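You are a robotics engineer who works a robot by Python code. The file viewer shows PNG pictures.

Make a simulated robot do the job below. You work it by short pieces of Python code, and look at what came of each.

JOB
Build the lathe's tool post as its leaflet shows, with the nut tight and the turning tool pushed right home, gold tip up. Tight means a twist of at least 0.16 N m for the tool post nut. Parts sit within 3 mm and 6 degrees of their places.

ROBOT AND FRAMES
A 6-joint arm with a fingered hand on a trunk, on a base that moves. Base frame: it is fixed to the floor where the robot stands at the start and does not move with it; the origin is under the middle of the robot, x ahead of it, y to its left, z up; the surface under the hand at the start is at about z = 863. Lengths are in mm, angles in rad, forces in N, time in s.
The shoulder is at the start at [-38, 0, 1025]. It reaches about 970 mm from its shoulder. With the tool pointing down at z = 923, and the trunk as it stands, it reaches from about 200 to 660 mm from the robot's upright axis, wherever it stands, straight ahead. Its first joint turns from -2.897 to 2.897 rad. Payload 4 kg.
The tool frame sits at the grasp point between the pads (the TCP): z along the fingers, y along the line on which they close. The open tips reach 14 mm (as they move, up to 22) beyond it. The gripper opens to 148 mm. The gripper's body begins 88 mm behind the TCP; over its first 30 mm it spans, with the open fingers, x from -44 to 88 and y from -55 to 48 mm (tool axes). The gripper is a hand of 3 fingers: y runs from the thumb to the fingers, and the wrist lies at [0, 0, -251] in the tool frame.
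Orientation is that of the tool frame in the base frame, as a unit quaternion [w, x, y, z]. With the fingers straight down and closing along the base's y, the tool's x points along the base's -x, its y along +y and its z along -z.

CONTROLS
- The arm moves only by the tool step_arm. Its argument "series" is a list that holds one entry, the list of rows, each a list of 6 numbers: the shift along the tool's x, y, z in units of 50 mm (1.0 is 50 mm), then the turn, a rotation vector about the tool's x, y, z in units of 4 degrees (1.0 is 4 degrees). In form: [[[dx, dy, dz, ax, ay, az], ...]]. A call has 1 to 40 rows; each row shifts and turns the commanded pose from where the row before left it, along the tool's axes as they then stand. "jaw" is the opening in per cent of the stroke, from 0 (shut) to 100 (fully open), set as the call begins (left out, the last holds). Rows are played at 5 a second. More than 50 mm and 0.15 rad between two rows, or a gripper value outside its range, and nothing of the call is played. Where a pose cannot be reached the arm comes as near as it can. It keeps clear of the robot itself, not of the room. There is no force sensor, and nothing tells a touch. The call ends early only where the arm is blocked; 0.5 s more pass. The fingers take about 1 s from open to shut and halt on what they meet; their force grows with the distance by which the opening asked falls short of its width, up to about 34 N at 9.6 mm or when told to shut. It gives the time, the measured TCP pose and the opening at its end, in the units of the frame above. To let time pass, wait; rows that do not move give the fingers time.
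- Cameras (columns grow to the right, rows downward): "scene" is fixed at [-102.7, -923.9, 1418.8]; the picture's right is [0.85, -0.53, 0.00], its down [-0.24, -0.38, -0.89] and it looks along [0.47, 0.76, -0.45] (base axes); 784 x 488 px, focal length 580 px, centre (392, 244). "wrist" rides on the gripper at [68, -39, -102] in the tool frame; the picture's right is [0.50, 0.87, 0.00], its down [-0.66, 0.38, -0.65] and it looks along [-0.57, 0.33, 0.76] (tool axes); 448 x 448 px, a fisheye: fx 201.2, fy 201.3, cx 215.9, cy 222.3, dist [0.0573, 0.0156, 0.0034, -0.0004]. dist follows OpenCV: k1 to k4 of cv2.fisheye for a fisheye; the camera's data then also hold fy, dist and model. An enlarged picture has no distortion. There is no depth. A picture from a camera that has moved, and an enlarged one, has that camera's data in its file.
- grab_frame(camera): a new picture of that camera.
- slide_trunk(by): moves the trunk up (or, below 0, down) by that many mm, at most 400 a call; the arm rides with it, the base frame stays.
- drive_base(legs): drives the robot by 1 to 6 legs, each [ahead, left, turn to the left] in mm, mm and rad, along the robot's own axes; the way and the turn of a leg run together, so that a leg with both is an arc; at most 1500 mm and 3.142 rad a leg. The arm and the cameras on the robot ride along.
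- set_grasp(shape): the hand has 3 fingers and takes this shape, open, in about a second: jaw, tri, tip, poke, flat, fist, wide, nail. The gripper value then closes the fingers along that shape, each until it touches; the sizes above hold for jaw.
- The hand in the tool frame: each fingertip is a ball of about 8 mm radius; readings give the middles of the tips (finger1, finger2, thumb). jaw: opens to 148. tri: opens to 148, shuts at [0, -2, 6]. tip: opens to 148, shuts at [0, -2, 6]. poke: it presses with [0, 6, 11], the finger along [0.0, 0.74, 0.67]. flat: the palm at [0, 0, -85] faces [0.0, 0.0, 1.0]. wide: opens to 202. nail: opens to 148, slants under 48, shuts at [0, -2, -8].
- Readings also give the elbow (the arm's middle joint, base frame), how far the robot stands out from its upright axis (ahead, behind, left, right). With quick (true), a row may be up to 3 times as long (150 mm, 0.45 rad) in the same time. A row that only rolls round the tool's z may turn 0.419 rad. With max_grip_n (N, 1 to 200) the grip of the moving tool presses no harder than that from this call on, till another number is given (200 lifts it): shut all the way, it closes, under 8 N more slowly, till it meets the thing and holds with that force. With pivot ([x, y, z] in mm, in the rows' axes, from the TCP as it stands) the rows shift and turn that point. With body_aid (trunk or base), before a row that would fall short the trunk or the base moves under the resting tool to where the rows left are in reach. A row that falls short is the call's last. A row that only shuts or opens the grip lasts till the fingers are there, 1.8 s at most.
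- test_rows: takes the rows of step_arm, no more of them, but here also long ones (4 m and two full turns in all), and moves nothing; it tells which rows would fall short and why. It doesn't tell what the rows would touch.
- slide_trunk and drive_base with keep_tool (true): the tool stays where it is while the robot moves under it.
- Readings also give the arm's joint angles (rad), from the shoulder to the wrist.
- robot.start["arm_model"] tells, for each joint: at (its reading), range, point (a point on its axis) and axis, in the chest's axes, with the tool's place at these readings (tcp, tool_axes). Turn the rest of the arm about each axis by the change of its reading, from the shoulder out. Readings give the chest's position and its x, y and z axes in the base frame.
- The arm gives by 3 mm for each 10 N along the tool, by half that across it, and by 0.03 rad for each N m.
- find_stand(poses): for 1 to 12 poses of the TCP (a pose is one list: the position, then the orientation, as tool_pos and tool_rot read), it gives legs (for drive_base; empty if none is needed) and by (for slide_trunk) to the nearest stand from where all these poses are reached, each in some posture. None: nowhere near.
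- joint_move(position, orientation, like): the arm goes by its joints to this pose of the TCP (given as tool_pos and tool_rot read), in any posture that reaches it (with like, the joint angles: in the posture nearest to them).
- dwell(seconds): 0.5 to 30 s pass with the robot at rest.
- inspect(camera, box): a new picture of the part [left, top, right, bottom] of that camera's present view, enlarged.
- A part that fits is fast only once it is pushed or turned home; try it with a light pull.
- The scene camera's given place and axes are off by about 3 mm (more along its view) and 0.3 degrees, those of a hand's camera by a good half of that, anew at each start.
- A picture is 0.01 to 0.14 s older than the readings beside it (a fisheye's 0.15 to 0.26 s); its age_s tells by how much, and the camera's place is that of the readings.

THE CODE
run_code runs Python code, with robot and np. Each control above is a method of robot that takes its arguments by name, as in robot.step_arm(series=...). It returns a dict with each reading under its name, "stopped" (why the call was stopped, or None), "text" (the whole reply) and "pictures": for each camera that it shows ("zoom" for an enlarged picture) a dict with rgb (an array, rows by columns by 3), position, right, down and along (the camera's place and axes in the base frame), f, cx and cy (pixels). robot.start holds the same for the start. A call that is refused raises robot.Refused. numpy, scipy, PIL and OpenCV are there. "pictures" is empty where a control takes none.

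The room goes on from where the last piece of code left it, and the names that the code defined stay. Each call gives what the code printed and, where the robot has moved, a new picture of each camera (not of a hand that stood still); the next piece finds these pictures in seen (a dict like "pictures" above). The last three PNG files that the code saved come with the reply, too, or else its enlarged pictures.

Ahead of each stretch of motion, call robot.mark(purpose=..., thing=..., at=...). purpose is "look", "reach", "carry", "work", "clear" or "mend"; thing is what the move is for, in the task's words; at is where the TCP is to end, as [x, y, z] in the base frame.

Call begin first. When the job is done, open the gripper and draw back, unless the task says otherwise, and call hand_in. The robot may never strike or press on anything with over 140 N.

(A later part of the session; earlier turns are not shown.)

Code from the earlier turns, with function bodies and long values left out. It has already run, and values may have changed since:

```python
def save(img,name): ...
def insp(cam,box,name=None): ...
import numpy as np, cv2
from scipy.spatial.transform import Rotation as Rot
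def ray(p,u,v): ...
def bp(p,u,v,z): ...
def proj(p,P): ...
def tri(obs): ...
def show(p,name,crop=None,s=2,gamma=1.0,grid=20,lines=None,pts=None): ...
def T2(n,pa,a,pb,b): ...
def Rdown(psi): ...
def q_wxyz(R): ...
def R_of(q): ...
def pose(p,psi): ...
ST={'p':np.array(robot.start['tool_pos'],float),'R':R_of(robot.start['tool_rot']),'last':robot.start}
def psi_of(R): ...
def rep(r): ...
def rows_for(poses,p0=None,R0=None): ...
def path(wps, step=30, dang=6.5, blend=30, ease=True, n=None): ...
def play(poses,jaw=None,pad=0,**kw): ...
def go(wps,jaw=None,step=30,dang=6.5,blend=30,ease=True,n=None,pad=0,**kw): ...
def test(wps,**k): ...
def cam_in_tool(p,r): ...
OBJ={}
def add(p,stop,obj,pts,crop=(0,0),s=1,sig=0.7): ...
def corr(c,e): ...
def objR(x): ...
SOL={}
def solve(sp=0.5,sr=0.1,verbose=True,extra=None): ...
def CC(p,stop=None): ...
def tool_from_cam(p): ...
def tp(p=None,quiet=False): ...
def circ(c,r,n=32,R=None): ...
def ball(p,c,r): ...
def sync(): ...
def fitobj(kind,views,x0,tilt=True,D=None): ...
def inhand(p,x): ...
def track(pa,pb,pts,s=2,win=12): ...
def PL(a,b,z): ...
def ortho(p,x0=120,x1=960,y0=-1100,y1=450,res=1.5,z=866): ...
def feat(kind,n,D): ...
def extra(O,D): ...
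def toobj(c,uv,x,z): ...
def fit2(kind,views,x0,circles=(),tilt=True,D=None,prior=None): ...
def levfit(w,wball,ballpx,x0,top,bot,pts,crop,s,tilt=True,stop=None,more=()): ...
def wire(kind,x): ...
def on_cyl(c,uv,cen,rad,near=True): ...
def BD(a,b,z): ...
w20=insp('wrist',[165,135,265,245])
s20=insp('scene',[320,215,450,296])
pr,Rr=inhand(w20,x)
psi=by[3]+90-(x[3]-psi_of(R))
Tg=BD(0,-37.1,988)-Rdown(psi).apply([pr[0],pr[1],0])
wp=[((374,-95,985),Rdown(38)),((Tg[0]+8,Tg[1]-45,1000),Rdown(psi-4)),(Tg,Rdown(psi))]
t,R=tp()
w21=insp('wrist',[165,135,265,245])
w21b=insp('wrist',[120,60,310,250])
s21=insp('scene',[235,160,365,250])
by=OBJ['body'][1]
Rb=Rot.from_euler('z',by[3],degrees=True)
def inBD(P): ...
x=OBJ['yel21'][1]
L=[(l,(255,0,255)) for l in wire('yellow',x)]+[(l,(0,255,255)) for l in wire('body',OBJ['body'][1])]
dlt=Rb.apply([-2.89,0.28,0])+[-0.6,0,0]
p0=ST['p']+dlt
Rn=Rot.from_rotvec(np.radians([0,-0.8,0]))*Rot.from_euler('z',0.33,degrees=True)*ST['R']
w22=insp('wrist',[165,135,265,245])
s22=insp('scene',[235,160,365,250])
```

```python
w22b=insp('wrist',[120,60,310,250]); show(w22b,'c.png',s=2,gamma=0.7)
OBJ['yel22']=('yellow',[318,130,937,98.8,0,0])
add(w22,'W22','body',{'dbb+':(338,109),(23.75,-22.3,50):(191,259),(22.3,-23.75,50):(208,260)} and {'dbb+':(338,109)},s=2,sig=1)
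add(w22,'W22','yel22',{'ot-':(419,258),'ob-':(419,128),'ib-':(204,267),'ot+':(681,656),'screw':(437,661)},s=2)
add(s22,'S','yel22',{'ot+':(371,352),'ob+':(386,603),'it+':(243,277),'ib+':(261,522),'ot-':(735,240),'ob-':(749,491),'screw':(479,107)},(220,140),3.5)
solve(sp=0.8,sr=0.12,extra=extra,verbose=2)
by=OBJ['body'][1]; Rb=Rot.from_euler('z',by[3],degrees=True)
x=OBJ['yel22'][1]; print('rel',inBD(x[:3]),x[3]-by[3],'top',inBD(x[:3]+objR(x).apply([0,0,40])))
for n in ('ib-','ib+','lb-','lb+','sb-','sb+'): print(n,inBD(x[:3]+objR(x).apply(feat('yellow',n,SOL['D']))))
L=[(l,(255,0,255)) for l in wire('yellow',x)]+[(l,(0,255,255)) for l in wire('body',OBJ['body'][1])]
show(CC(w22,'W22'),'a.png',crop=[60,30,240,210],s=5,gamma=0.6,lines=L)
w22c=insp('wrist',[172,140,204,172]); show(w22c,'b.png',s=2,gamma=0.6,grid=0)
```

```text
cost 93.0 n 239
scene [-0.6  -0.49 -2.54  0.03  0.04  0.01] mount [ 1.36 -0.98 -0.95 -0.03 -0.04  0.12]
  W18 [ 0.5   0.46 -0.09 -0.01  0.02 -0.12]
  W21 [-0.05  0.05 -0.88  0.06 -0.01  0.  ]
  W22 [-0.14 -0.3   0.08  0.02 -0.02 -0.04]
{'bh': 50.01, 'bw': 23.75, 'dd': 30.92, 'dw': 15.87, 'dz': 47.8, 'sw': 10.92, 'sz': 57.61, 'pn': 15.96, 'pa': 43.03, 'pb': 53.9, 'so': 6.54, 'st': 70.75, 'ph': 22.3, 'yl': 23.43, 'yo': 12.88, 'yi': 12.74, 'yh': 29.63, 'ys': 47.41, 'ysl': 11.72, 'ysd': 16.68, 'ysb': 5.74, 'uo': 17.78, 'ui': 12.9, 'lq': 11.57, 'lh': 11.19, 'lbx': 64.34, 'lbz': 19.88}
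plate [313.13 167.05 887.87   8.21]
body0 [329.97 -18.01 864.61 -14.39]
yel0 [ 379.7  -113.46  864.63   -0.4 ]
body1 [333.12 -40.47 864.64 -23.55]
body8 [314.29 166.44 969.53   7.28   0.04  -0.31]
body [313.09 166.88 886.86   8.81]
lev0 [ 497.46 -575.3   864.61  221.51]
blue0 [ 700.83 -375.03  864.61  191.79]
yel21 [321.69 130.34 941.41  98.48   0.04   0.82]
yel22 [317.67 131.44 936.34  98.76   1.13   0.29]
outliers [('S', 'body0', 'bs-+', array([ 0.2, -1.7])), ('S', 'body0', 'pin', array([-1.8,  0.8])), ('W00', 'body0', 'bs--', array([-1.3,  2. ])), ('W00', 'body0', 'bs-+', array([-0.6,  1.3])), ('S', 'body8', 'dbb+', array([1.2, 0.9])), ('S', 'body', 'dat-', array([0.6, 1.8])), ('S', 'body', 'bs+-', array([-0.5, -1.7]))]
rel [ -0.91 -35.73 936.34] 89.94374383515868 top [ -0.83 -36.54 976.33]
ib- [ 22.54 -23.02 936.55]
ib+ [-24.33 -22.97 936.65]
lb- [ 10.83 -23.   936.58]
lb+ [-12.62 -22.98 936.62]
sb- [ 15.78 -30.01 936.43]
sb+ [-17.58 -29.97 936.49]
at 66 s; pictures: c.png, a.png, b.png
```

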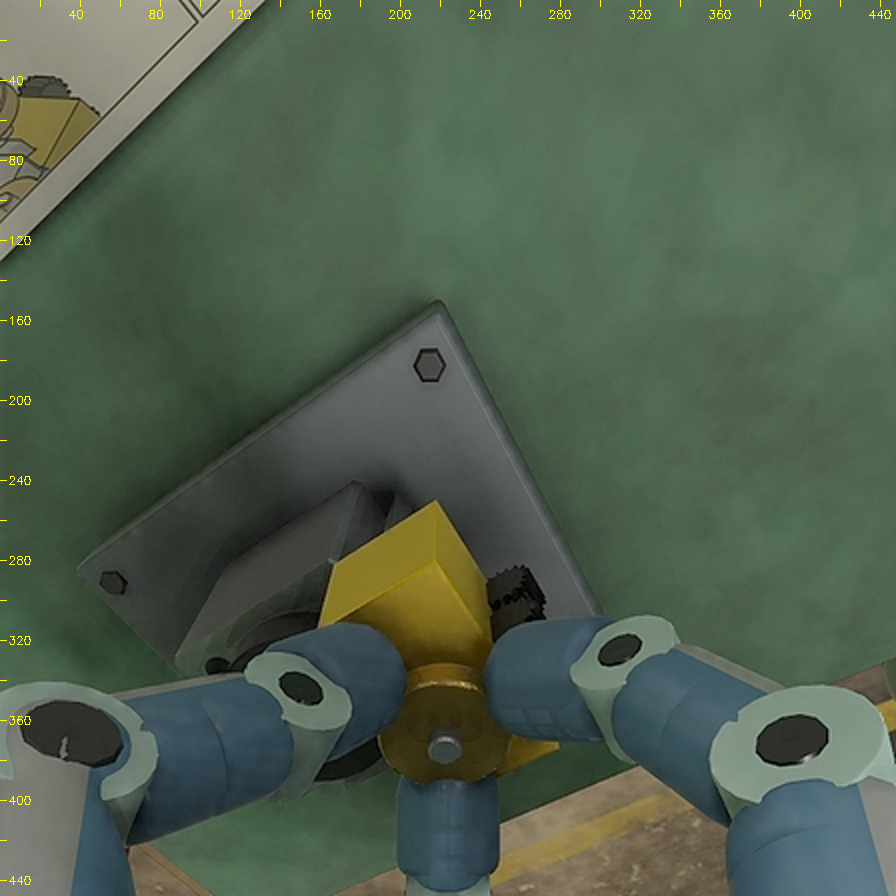

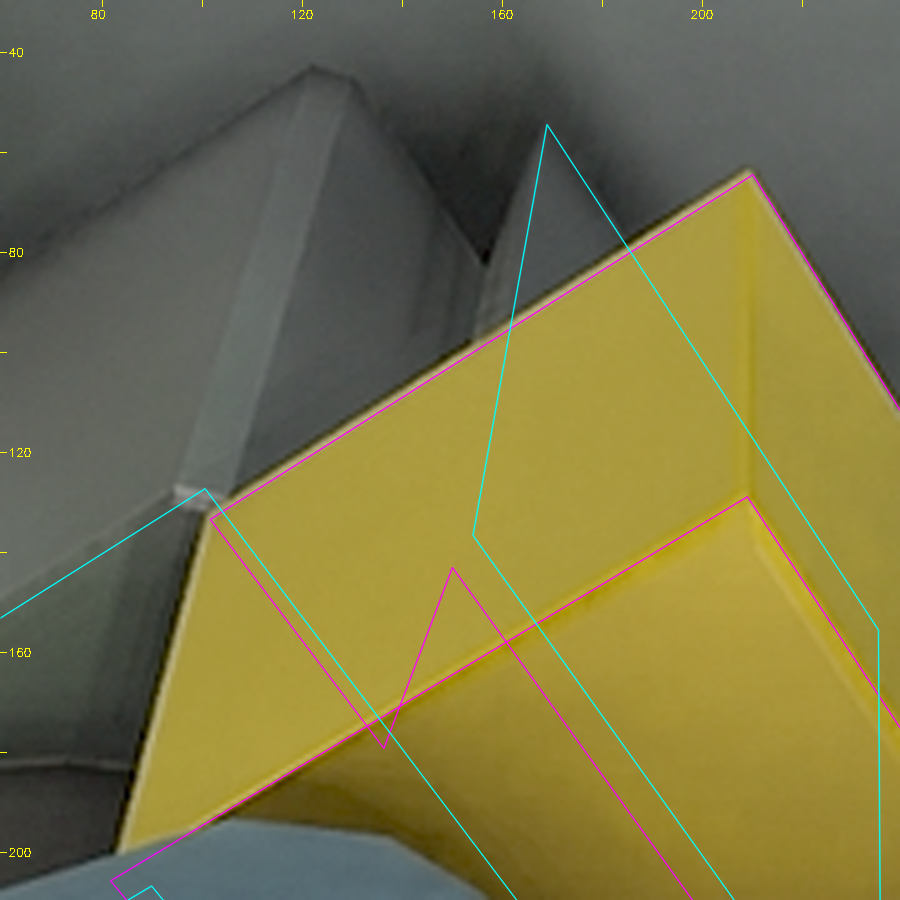

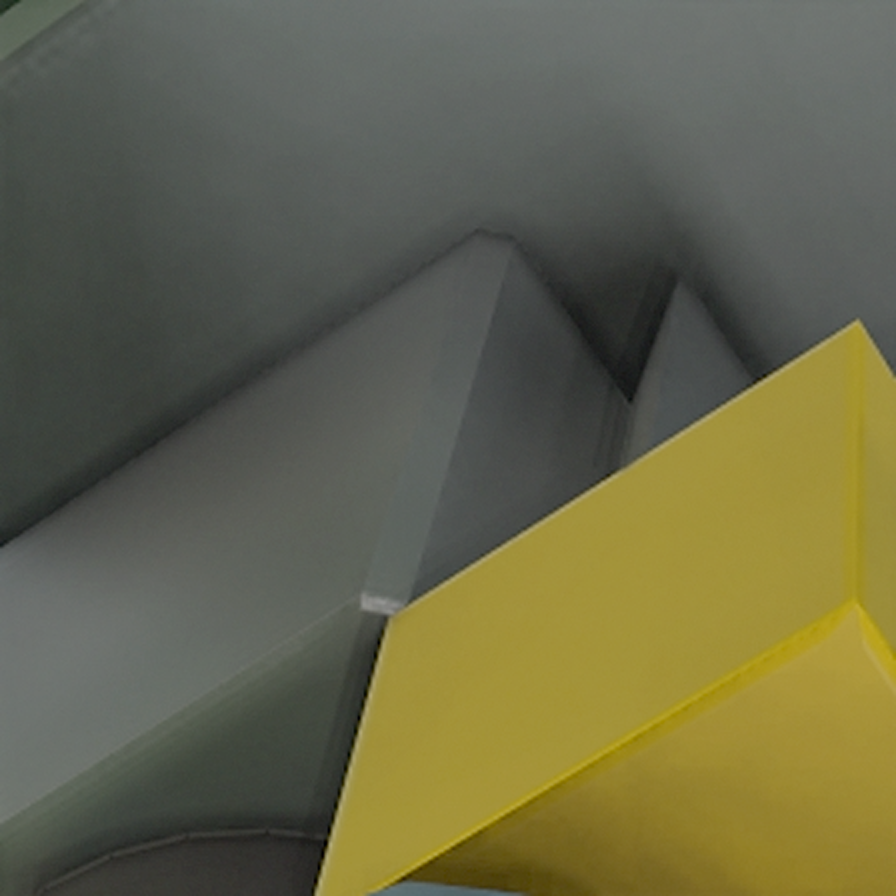

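```python
robot.mark(purpose='mend',thing='yellow holder, caught on the body edge',at=[float(v) for v in BD(0,-37.5,974)])
p0=ST['p'].copy(); sh=Rb.apply([0.8,-1.7,0]); Rn=ST['R']
r=play([(p0+[0,0,5],Rn),(p0+sh*0.5+[0,0,8.5],Rn),(p0+sh+[0,0,8.5],Rn),(p0+sh+[0,0,7],Rn),(p0+sh+[0,0,5],Rn),(p0+sh+[0,0,3],Rn),(p0+sh+[0,0,1],Rn)])
tp()
w23=insp('wrist',[165,135,265,245]); show(w23,'a.png',s=2,gamma=0.7)
s23=insp('scene',[235,160,365,250]); show(s23,'b.png',crop=[220,140,460,420],s=3.5,gamma=0.7)
```

```text
t 68.0 pos [317.4, 129.0, 979.3] psi 127.18 lean [0.61 0.21] w 23.9 stop None | cmd [316.5  128.48 977.  ] 127.68
  tips [[14.7, 8.5, 2.9], [-14.6, 8.2, 4.1], [0.1, -16.9, 4.4]] J [-1.063, 0.188, 0.0, 1.819, -0.197, 1.045, -2.63]
cam-derived TCP [317.52 129.26 980.48] psi 127.26 lean [0.58 0.19] | minus cmd [1.02 0.77 3.48]
at 68 s; pictures: scene, wrist, a.png, b.png
```

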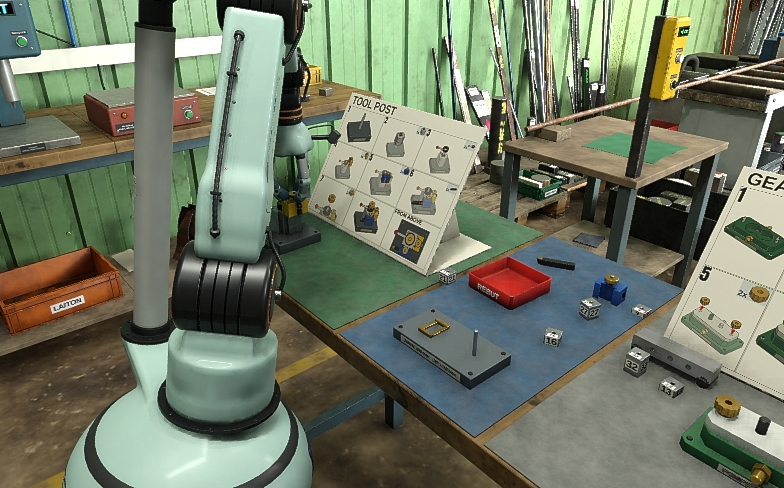

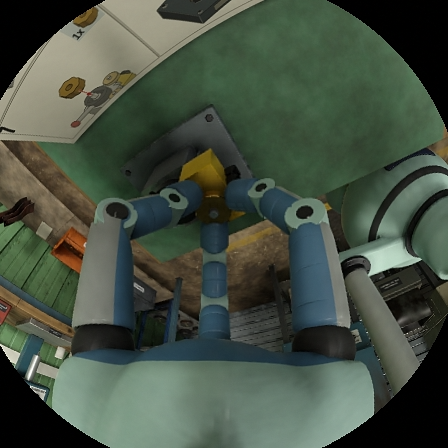

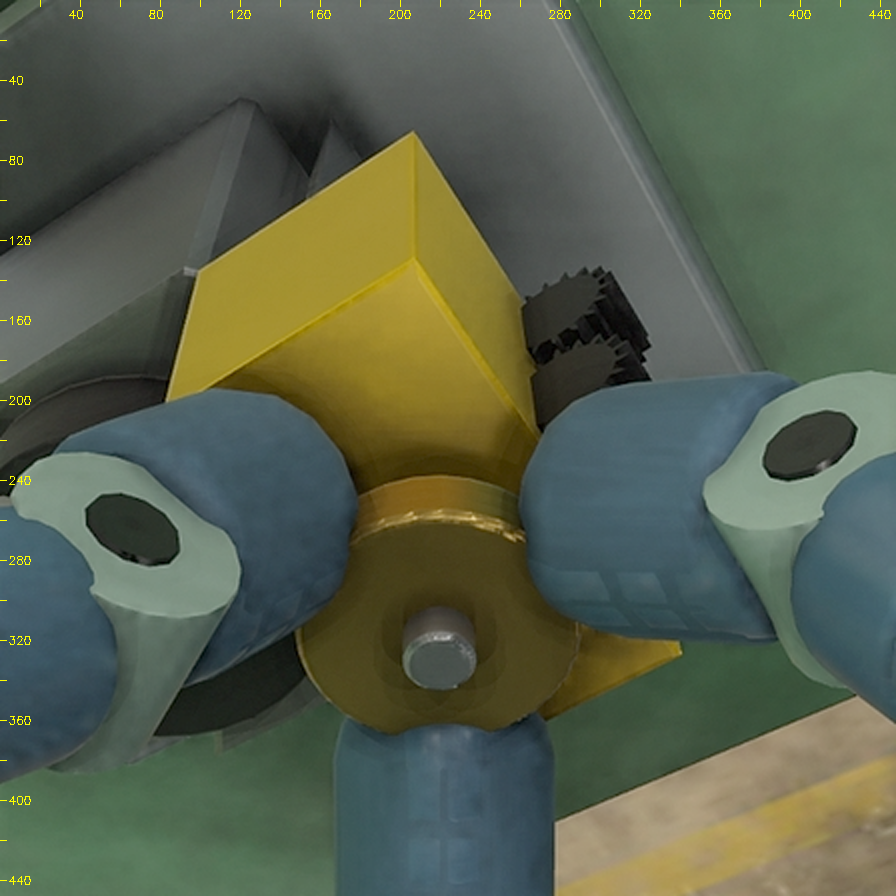

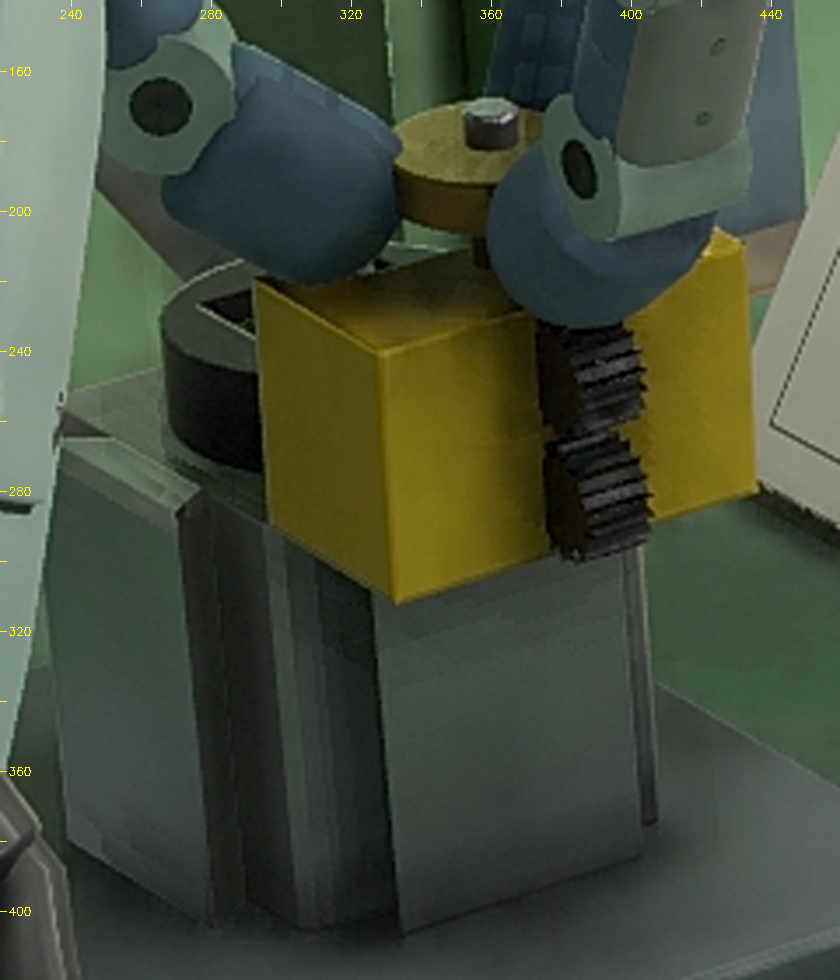

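```python
w23b=insp('wrist',[120,60,310,250])
add(w22b,'W22','plate',{'b+-':(429,365),'b++':(113,582)},s=2)
p23=track(w22b,w23b,{'b+-':(429,365),'b++':(113,582)},win=9); print(p23)
add(w23b,'W23','plate',p23,s=2)
OBJ['yel23']=('yellow',[318,130,937,98.8,0,0])
add(w23,'W23','yel23',{'ot-':(414,258),'ob-':(413,131),'ib-':(199,271),'ot+':(682,654),'screw':(438,661)},s=2)
add(s23,'S','yel23',{'ot+':(383,353),'ob+':(396,605),'it+':(253,278),'ib+':(271,524),'ot-':(744,242),'ob-':(758,492),'screw':(490,108)},(220,140),3.5)
solve(sp=0.8,sr=0.12,extra=extra,verbose=2)
by=OBJ['body'][1]; Rb=Rot.from_euler('z',by[3],degrees=True)
for k in ('yel21','yel22','yel23'):
    x=OBJ[k][1]; print(k,'rel',inBD(x[:3]),x[3]-by[3],'top',inBD(x[:3]+objR(x).apply([0,0,40])))
for n in ('ib-','ib+','lb-','lb+','sb-','sb+'): print(n,inBD(x[:3]+objR(x).apply(feat('yellow',n,SOL['D']))))
w23c=insp('wrist',[172,140,204,172]); show(w23c,'b.png',s=2,gamma=0.6,grid=0)
s23c=insp('scene',[270,195,310,225]); show(s23c,'a.png',s=1.3,gamma=0.6,grid=0)
```

```text
{'b+-': (np.float32(426.31934), np.float32(371.19666)), 'b++': (np.float32(112.16321), np.float32(586.3864))}
cost 97.9 n 255
scene [-0.84 -0.65 -2.6   0.02  0.05 -0.  ] mount [ 1.42 -1.04 -0.89 -0.03 -0.05  0.1 ]
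  W21 [-0.06  0.13 -0.93  0.07 -0.01  0.02]
  W22 [-0.05 -0.28  0.03 -0.02 -0.01 -0.1 ]
  W23 [-0.1  -0.34  0.33  0.   -0.02 -0.03]
{'bh': 50.01, 'bw': 23.75, 'dd': 30.91, 'dw': 15.87, 'dz': 47.8, 'sw': 10.91, 'sz': 57.61, 'pn': 15.96, 'pa': 43.05, 'pb': 53.88, 'so': 6.49, 'st': 70.79, 'ph': 22.3, 'yl': 23.43, 'yo': 12.9, 'yi': 12.71, 'yh': 29.67, 'ys': 47.45, 'ysl': 11.72, 'ysd': 16.68, 'ysb': 5.72, 'uo': 17.82, 'ui': 12.88, 'lq': 11.57, 'lh': 11.25, 'lbx': 64.3, 'lbz': 19.9}
plate [313.13 167.03 887.82   8.2 ]
body0 [329.97 -17.99 864.61 -14.39]
yel0 [ 379.7  -113.45  864.62   -0.39]
body1 [333.11 -40.44 864.63 -23.55]
body8 [314.28 166.45 969.5    7.28   0.02  -0.31]
body [313.09 166.86 886.84   8.81]
lev0 [ 497.48 -575.28  864.61  221.51]
blue0 [ 700.89 -374.99  864.6   191.8 ]
yel21 [321.68 130.35 941.38  98.48   0.08   0.81]
yel22 [317.58 131.36 936.37  98.83   1.21   0.31]
yel23 [318.24 130.5  936.51  99.43   1.81   0.36]
outliers [('S', 'body0', 'bs-+', array([ 0.3, -1.7])), ('S', 'body0', 'pin', array([-1.9,  0.8])), ('W00', 'body0', 'bs--', array([-1.3,  2. ])), ('W00', 'body0', 'bs-+', array([-0.6,  1.3])), ('S', 'body8', 'dbb+', array([1.2, 0.9])), ('S', 'body', 'dat-', array([0.6, 1.8])), ('S', 'body', 'bs+-', array([-0.5, -1.7]))]
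yel21 rel [  2.91 -37.39 941.38] 89.66958055799812 top [  3.46 -37.53 981.37]
yel22 rel [ -1.   -35.77 936.37] 90.02138708108933 top [ -0.92 -36.63 976.36]
yel23 rel [ -0.47 -36.73 936.51] 90.62338683486547 top [ -0.42 -38.01 976.49]
ib- [ 22.81 -23.76 936.9 ]
ib+ [-24.04 -24.27 936.94]
lb- [ 11.11 -23.89 936.91]
lb+ [-12.33 -24.15 936.93]
sb- [ 16.14 -30.83 936.68]
sb+ [-17.21 -31.19 936.71]
at 68 s; pictures: b.png, a.png
```

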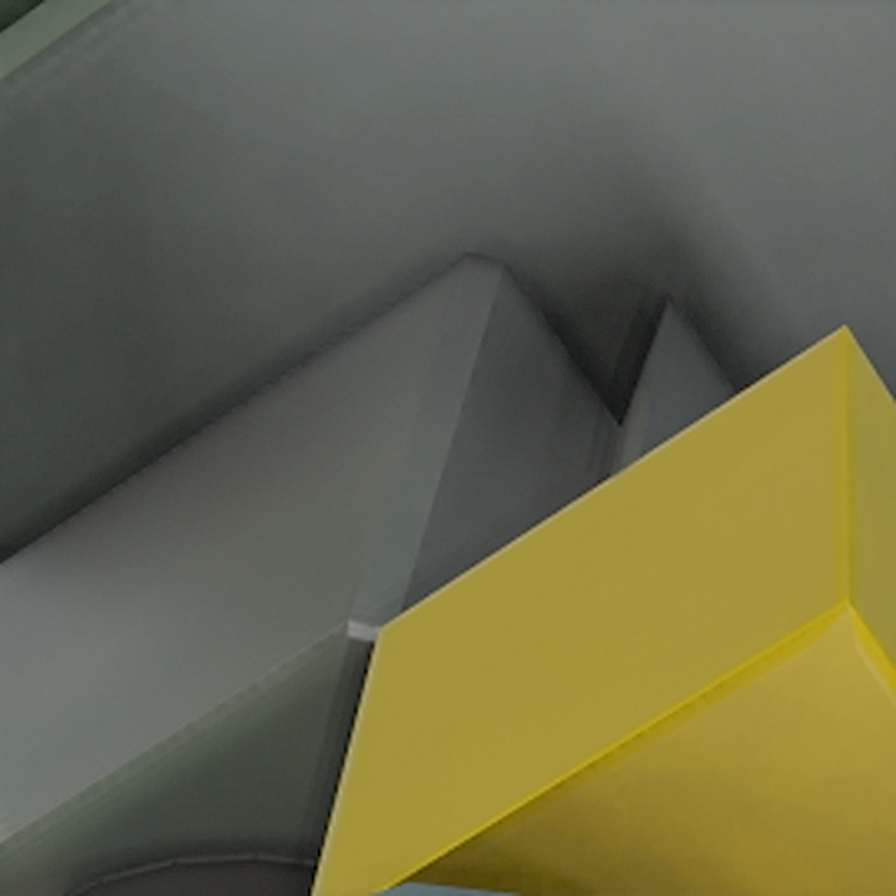

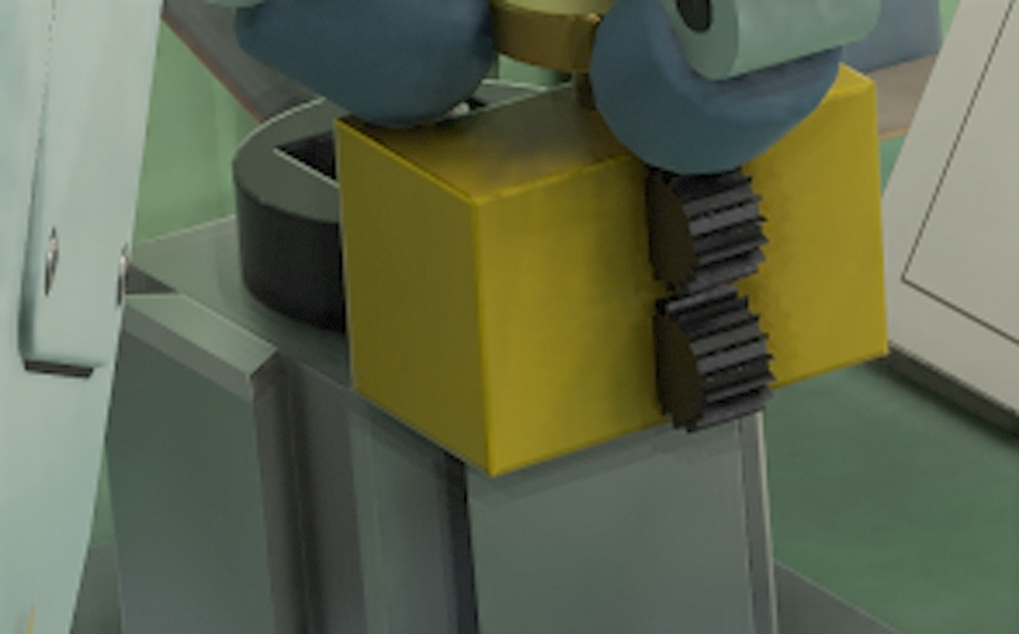

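```python
p0=ST['p'].copy(); Rn=Rot.from_rotvec(np.radians([-1.2,-0.3,0]))*Rot.from_euler('z',-0.5,degrees=True)*ST['R']; sh=Rb.apply([0.3,0,0])
r=play([(p0+[0,0,5],ST['R']),(p0+sh+[0,0,8],Rn)],pad=1)
tp()
w24=insp('wrist',[165,135,265,245]); show(w24,'a.png',s=2,gamma=0.7)
w24b=insp('wrist',[120,60,310,250])
s24=insp('scene',[235,160,365,250]); show(s24,'b.png',crop=[220,140,460,420],s=3.5,gamma=0.7)
```

```text
t 68.7 pos [319.9, 129.4, 983.4] psi 127.39 lean [ 1.13 -0.82] w 23.9 stop None | cmd [316.8  128.53 985.  ] 127.19
  tips [[14.4, 8.2, 4.3], [-14.6, 8.2, 4.1], [0.1, -16.9, 4.4]] J [-1.073, 0.194, 0.0, 1.799, -0.215, 1.073, -2.615]
cam-derived TCP [317.01 130.92 983.03] psi 127.32 lean [ 1.03 -0.95] | minus cmd [ 0.21  2.39 -1.97]
at 69 s; pictures: scene, wrist, a.png, b.png
```

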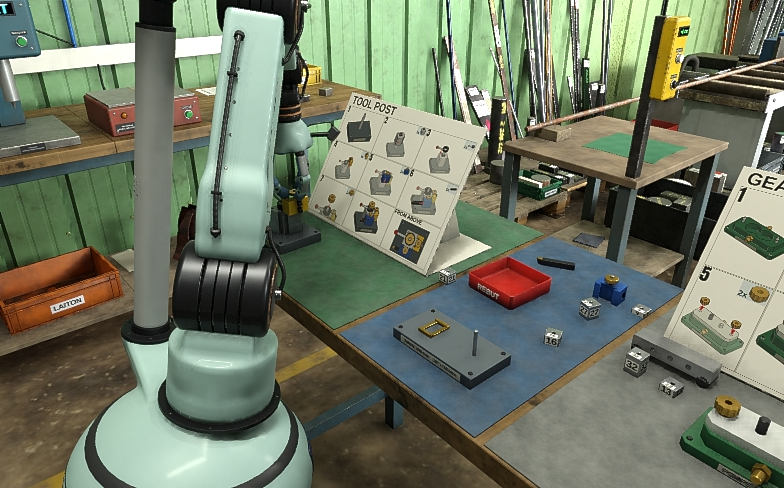

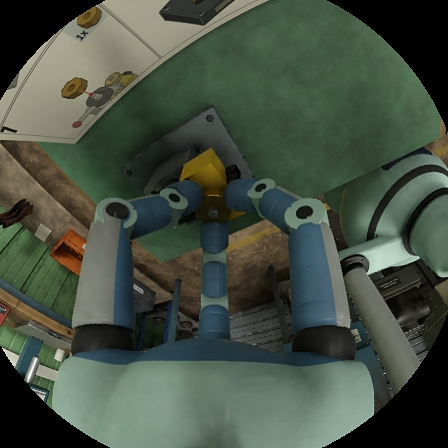

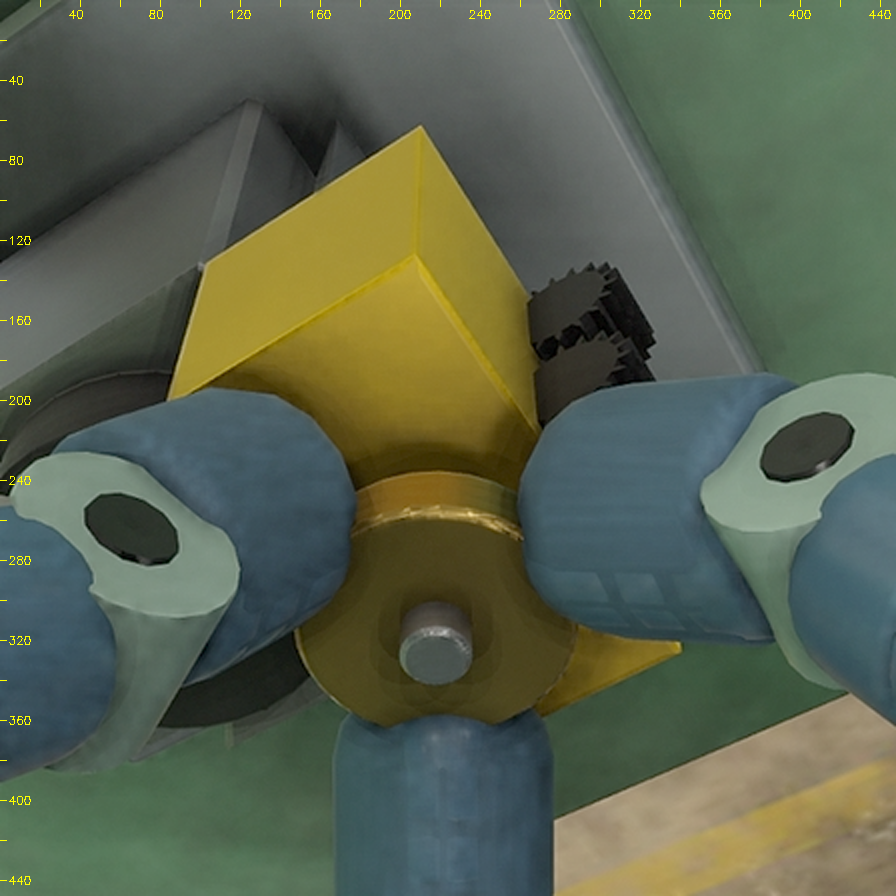

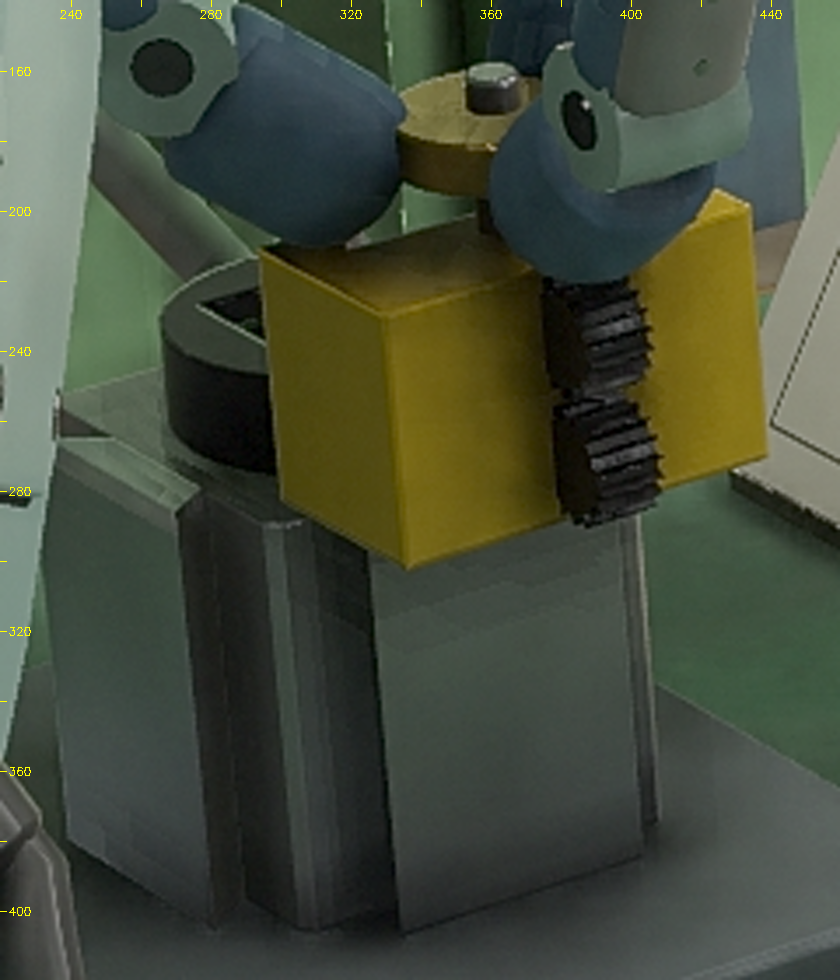

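```python
p24=track(w22b,w24b,{'b+-':(429,365),'b++':(113,582)},win=9); print(p24)
add(w24b,'W24','plate',p24,s=2)
add(w24,'W24','body',{'dbb+':(337,118)},s=2,sig=1)
OBJ['yel24']=('yellow',[318,130,939,98.8,0,0])
add(w24,'W24','yel24',{'ot-':(416,254),'ob-':(421,125),'ib-':(204,264),'ot+':(682,652),'screw':(435,656)},s=2)
add(s24,'S','yel24',{'ot+':(387,317),'ob+':(407,571),'it+':(259,249),'ib+':(280,498),'ot-':(750,205),'ob-':(768,456),'screw':(492,72)},(220,140),3.5)
import time; t0=time.time()
solve(sp=0.8,sr=0.12,extra=extra,verbose=False); print(time.time()-t0)
by=OBJ['body'][1]; Rb=Rot.from_euler('z',by[3],degrees=True)
x=OBJ['yel24'][1]; print(x,'rel',inBD(x[:3]),x[3]-by[3],'top',inBD(x[:3]+objR(x).apply([0,0,40])))
for n in ('ib-','ib+','lb-','lb+','sb-','sb+'): print(n,inBD(x[:3]+objR(x).apply(feat('yellow',n,SOL['D']))))
```

```text
{'b+-': (np.float32(429.34995), np.float32(373.17868)), 'b++': (np.float32(117.18953), np.float32(586.76996))}
30.26055121421814
[319.55 130.53 939.6   99.36  -0.18  -0.03] rel [  0.94 -36.91 939.6 ] 90.54606253942754 top [  0.94 -36.78 979.6 ]
ib- [ 24.24 -23.98 939.56]
ib+ [-22.6  -24.42 939.56]
lb- [ 12.54 -24.09 939.56]
lb+ [-10.9  -24.31 939.56]
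sb- [ 17.56 -31.04 939.58]
sb+ [-15.79 -31.36 939.58]
at 69 s; pictures: none, as the robot has not moved
```

```python
robot.mark(purpose='carry',thing='yellow holder onto the right dovetail',at=[float(v) for v in BD(0,-37.1,948)])
p0=ST['p']+Rb.apply([-0.75,-1.25,0]); Rn=Rot.from_euler('z',-0.55,degrees=True)*ST['R']
r=play([(p0+[0,0,z],Rn) for z in (0,-1.5,-3.5,-5.5,-7.5,-9.5)])
tp()
w25=insp('wrist',[165,135,265,245]); show(w25,'a.png',s=2,gamma=0.7)
s25=insp('scene',[235,160,365,250]); show(s25,'b.png',crop=[220,140,460,420],s=3.5,gamma=0.7)
```

```text
t 70.2 pos [318.4, 128.7, 974.2] psi 126.51 lean [ 0.92 -1.23] w 23.9 stop None | cmd [316.25 127.18 975.5 ] 126.64
  tips [[14.4, 8.2, 4.3], [-14.6, 8.2, 4.1], [0.1, -16.9, 4.4]] J [-1.068, 0.201, 0.0, 1.819, -0.216, 1.052, -2.601]
cam-derived TCP [316.98 128.39 974.09] psi 126.40 lean [ 0.91 -1.11] | minus cmd [ 0.73  1.22 -1.41]
at 70 s; pictures: scene, wrist, a.png, b.png
```

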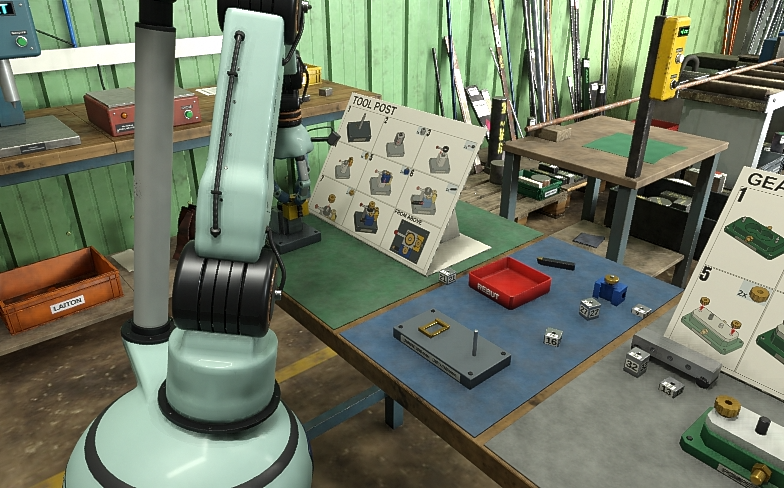

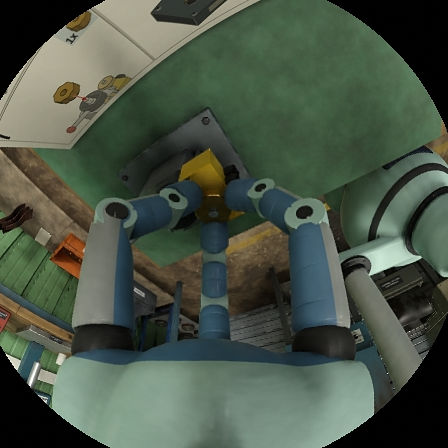

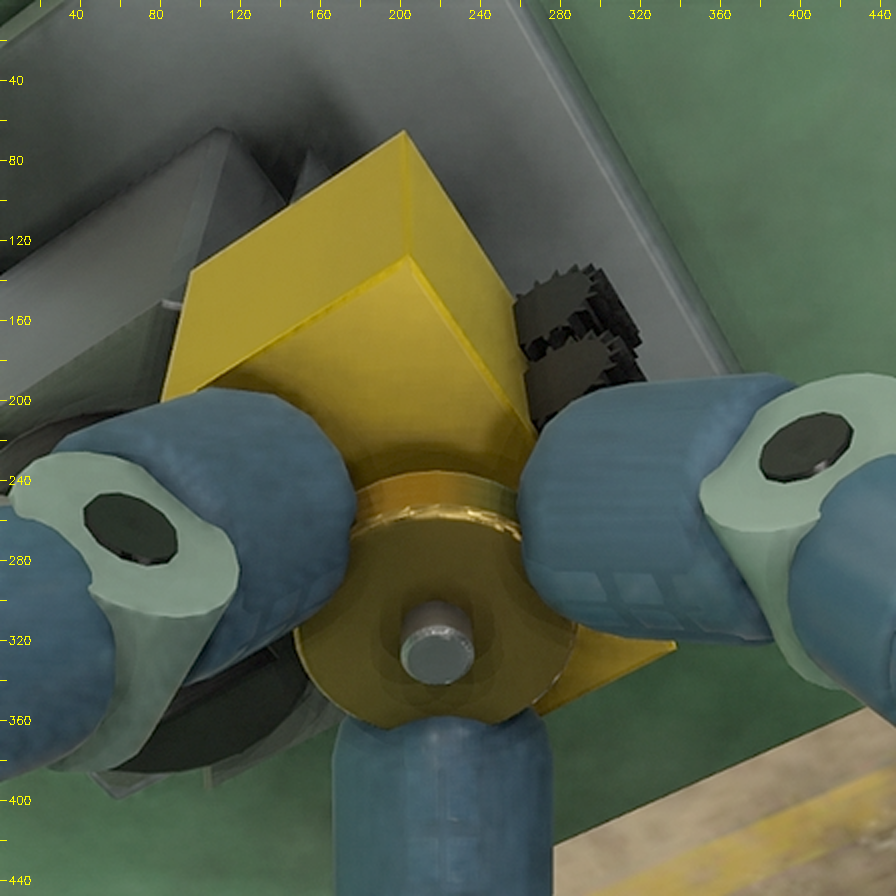

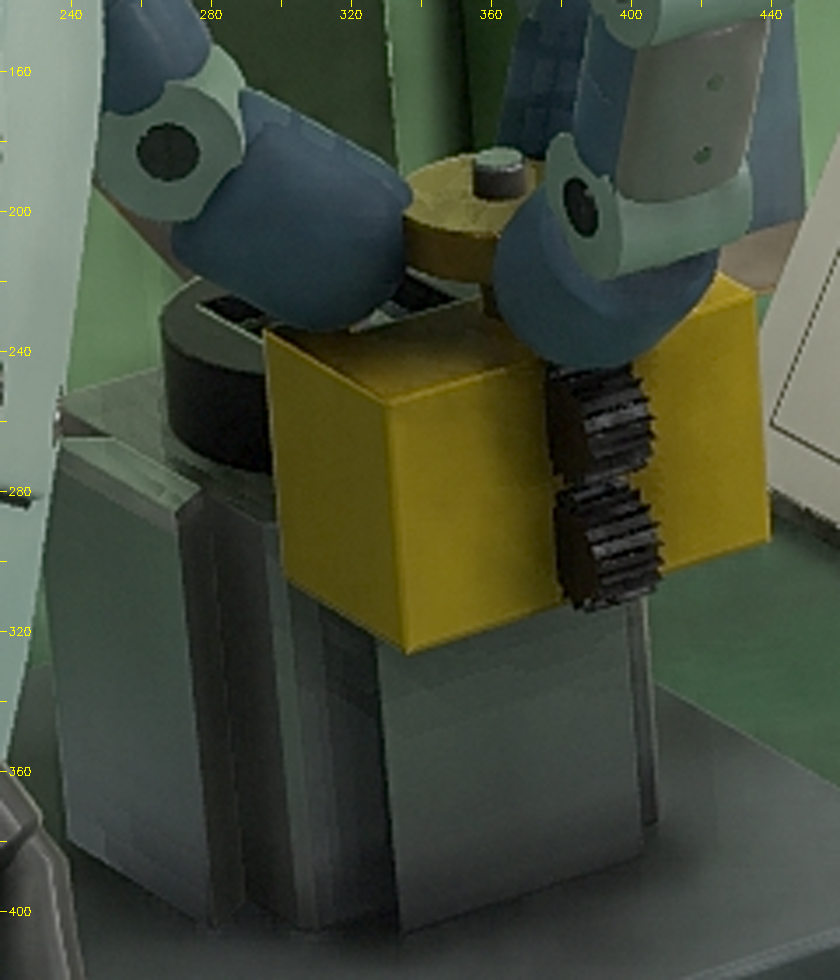

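```python
p0=ST['p'].copy(); sh=Rb.apply([0,1.3,0]); Rn=ST['R']
r=play([(p0+sh*f+[0,0,z],Rn) for f,z in ((0.6,-2),(1,-6),(1,-11),(1,-16),(1,-21),(1,-24.5),(1,-27))])
tp()
w26=insp('wrist',[165,135,265,245]); show(w26,'a.png',s=2,gamma=0.7)
s26=insp('scene',[235,160,365,250]); show(s26,'b.png',crop=[220,160,460,440],s=3.5,gamma=0.7)
```

```text
t 71.8 pos [316.9, 130.5, 948.7] psi 126.41 lean [ 0.92 -1.23] w 23.9 stop None | cmd [316.05 128.46 948.5 ] 126.64
  tips [[14.4, 8.2, 4.3], [-14.6, 8.2, 4.1], [0.1, -16.9, 4.4]] J [-1.059, 0.234, 0.0, 1.85, -0.225, 0.988, -2.59]
cam-derived TCP [317.38 130.06 949.12] psi 126.40 lean [ 0.85 -1.19] | minus cmd [1.33 1.6  0.62]
at 72 s; pictures: scene, wrist, a.png, b.png
```

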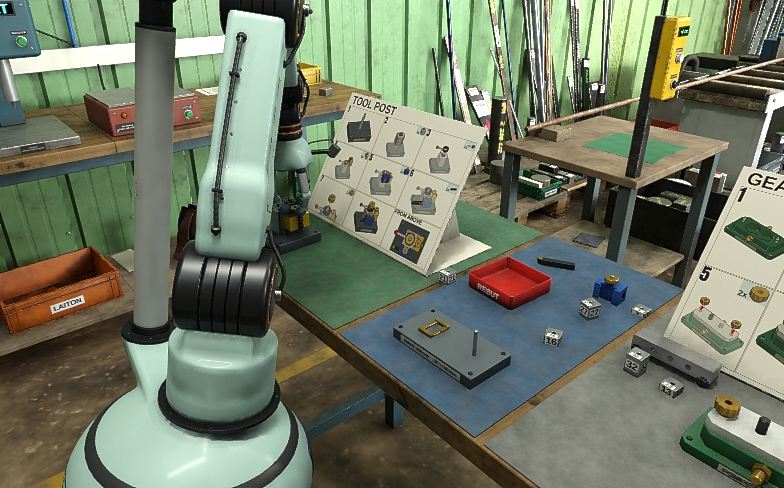

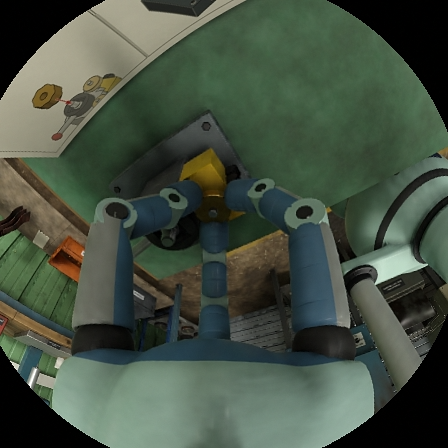

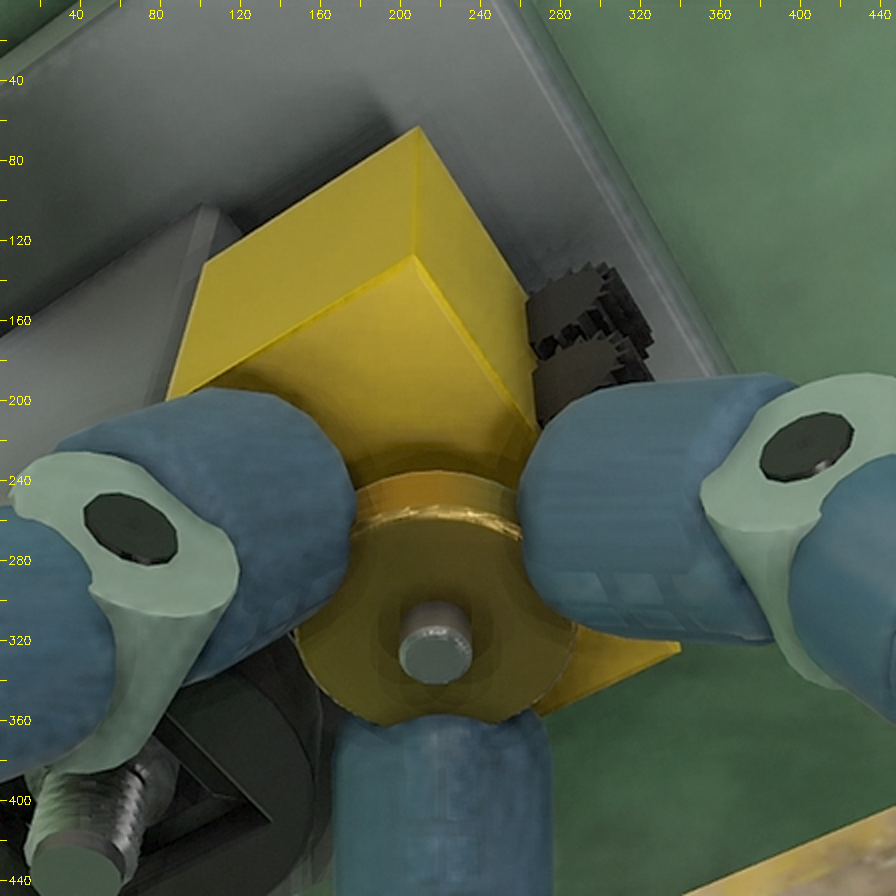

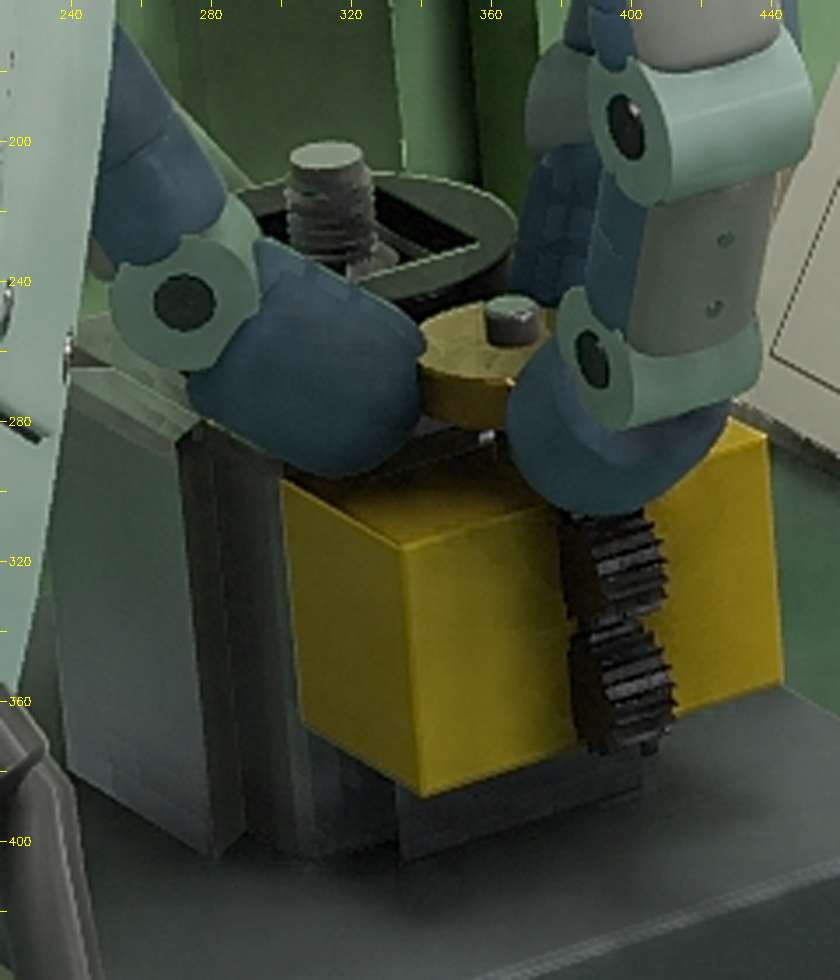

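```python
robot.mark(purpose='clear',thing='yellow holder',at=[325,100,1005])
p0=ST['p'].copy()
ps=path([((p0[0],p0[1],985),ST['R']),((326,98,1005),Rdown(116))],step=24,blend=20)
r=play([(p0+[0,0,1.5],ST['R'])]*2+ps,jaw=27)
w27=insp('wrist',[130,95,270,235]); show(w27,'a.png',s=2,gamma=0.7)
s27=insp('scene',[235,160,365,250]); show(s27,'b.png',crop=[220,180,460,460],s=3.5,gamma=0.7)
```

```text
t 73.8 pos [327.7, 98.2, 1002.9] psi 115.83 lean [-0.17  0.38] w 39.1 stop None | cmd [ 326.   98. 1005.] 116.00
  tips [[23.8, 14.5, 5.9], [-24.1, 14.0, 6.3], [0.3, -26.9, 5.6]] J [-1.009, 0.106, 0.0, 1.843, -0.173, 1.093, -2.505]
at 74 s; pictures: scene, wrist, a.png, b.png
```

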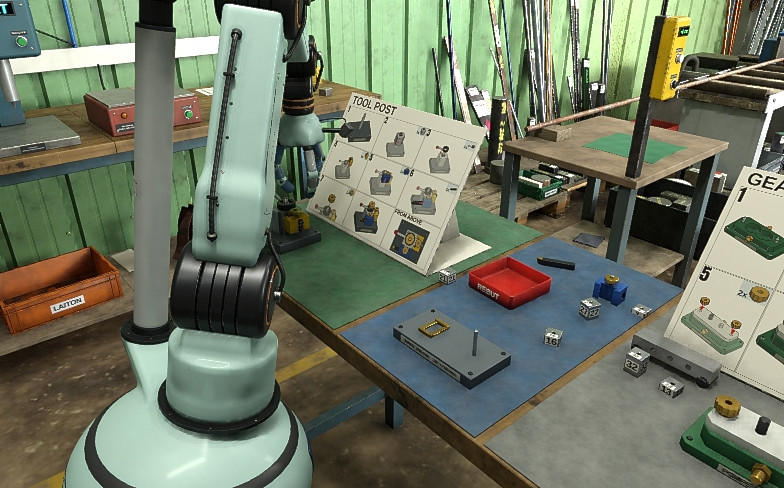

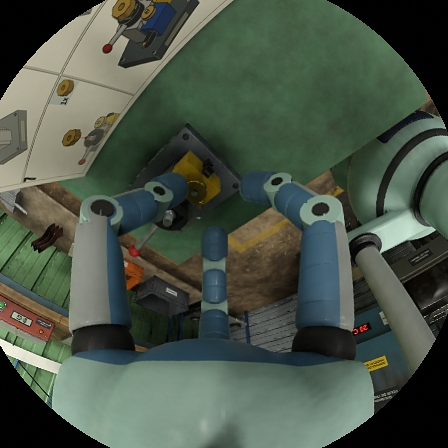

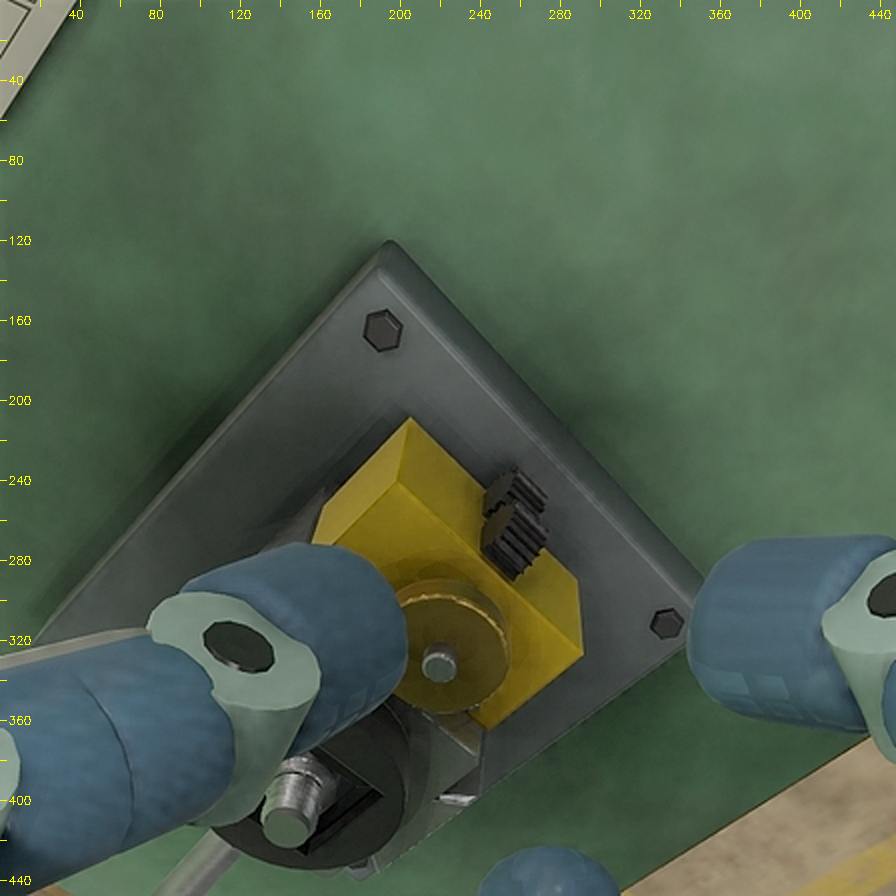

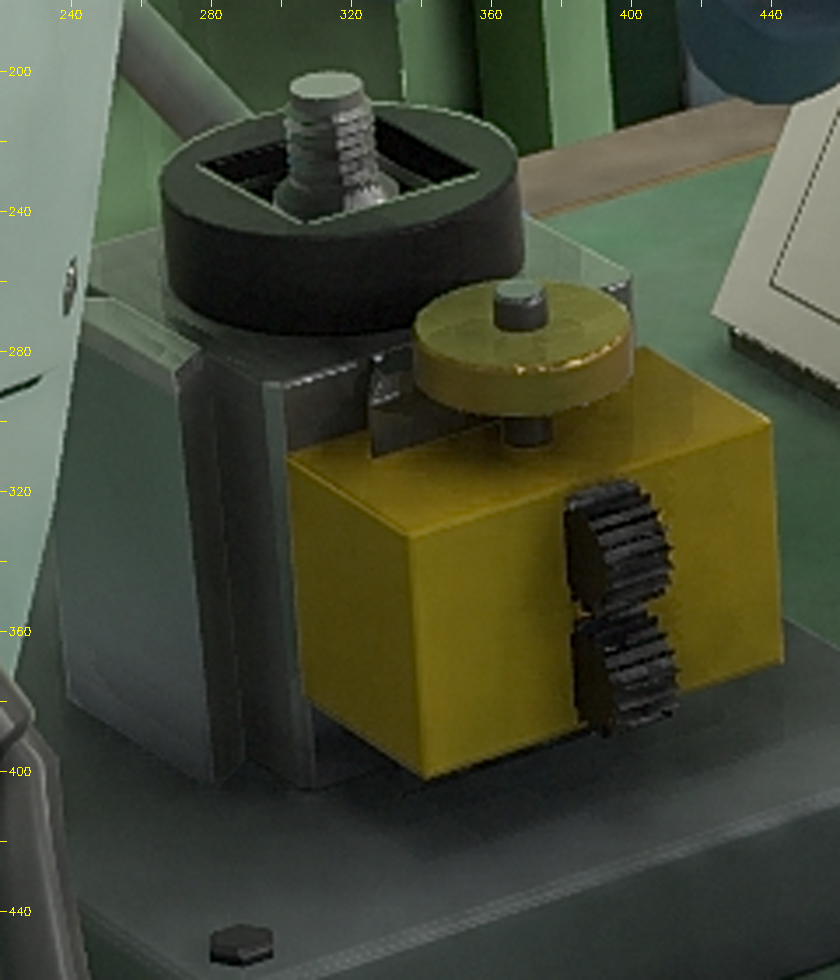

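```python
xy=fit2('yellow',[(CC(s27,'S'),{'ot+':(412,537),'ob+':(425,781),'it+':(287,455),'ib+':(305,694),'ot-':(771,423),'ob-':(785,661),'it-':(645,347),'screw':(519,290)},(220,180),3.5),(CC(w27),{'ot-':(398,481),'ob-':(410,417),'ot+':(583,654),'ob+':(578,578),'it+':(488,730),'screw':(439,666)},(0,0),2)],[318.8,130.3,899,98.8])
print(inBD(xy[:3]), 'wheel bottom',xy[2]+37.7,'body top',by[2]+50)
robot.mark(purpose='reach',thing='blue holder',at=[701,-375,910.5])
wp=[((445,-185,1025),Rdown(58)),((630,-285,1025),Rdown(12))]
test(wp+[((690,-362,985),Rdown(-120)),((701,-375,945),Rdown(-138.2))],step=40,dang=8,blend=70)
r=go(wp,step=40,dang=8,blend=70,jaw=33)
t,R=tp()
W28=robot.grab_frame(camera='wrist')['pictures']['wrist']
save(ortho(W28,x0=350,x1=950,y0=-500,y1=450,res=1.0),'a.png')
q=proj(W28,[[690,100,870]])[0]; print(q)
a=insp('wrist',[int(q[0]-55),int(q[1]-55),int(q[0]+55),int(q[1]+55)]); show(a,'b.png',s=2,grid=0,gamma=0.8)
```

```text
fit [318.39 129.7  898.58  98.74   1.95   0.2 ] rms 0.45 max 0.8
[ -0.33 -37.55 898.58] wheel bottom 936.2759465783936 body top 936.648057554281
every row is in reach
fingertips at the last pose, as now bent (base frame): [[728.0, -370.0, 936.0], [692.0, -402.0, 936.0], [683.0, -355.0, 936.0]]
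t 77.5 pos [630.1, -284.5, 1023.1] psi 11.71 lean [-0.11 -0.01] w 48.3 stop None | cmd [ 630. -285. 1025.] 12.00
  tips [[27.7, 15.9, 6.4], [-28.6, 15.6, 5.7], [-0.4, -31.5, 5.8]] J [0.068, 0.353, 0.0, 1.295, 0.014, 1.307, -1.84]
cam-derived TCP [ 630.27 -284.34 1022.66] psi 11.81 lean [0.02 0.05] | minus cmd [ 0.27  0.66 -2.34]
[318.52 272.23]
at 77 s; pictures: scene, wrist, a.png, b.png
```

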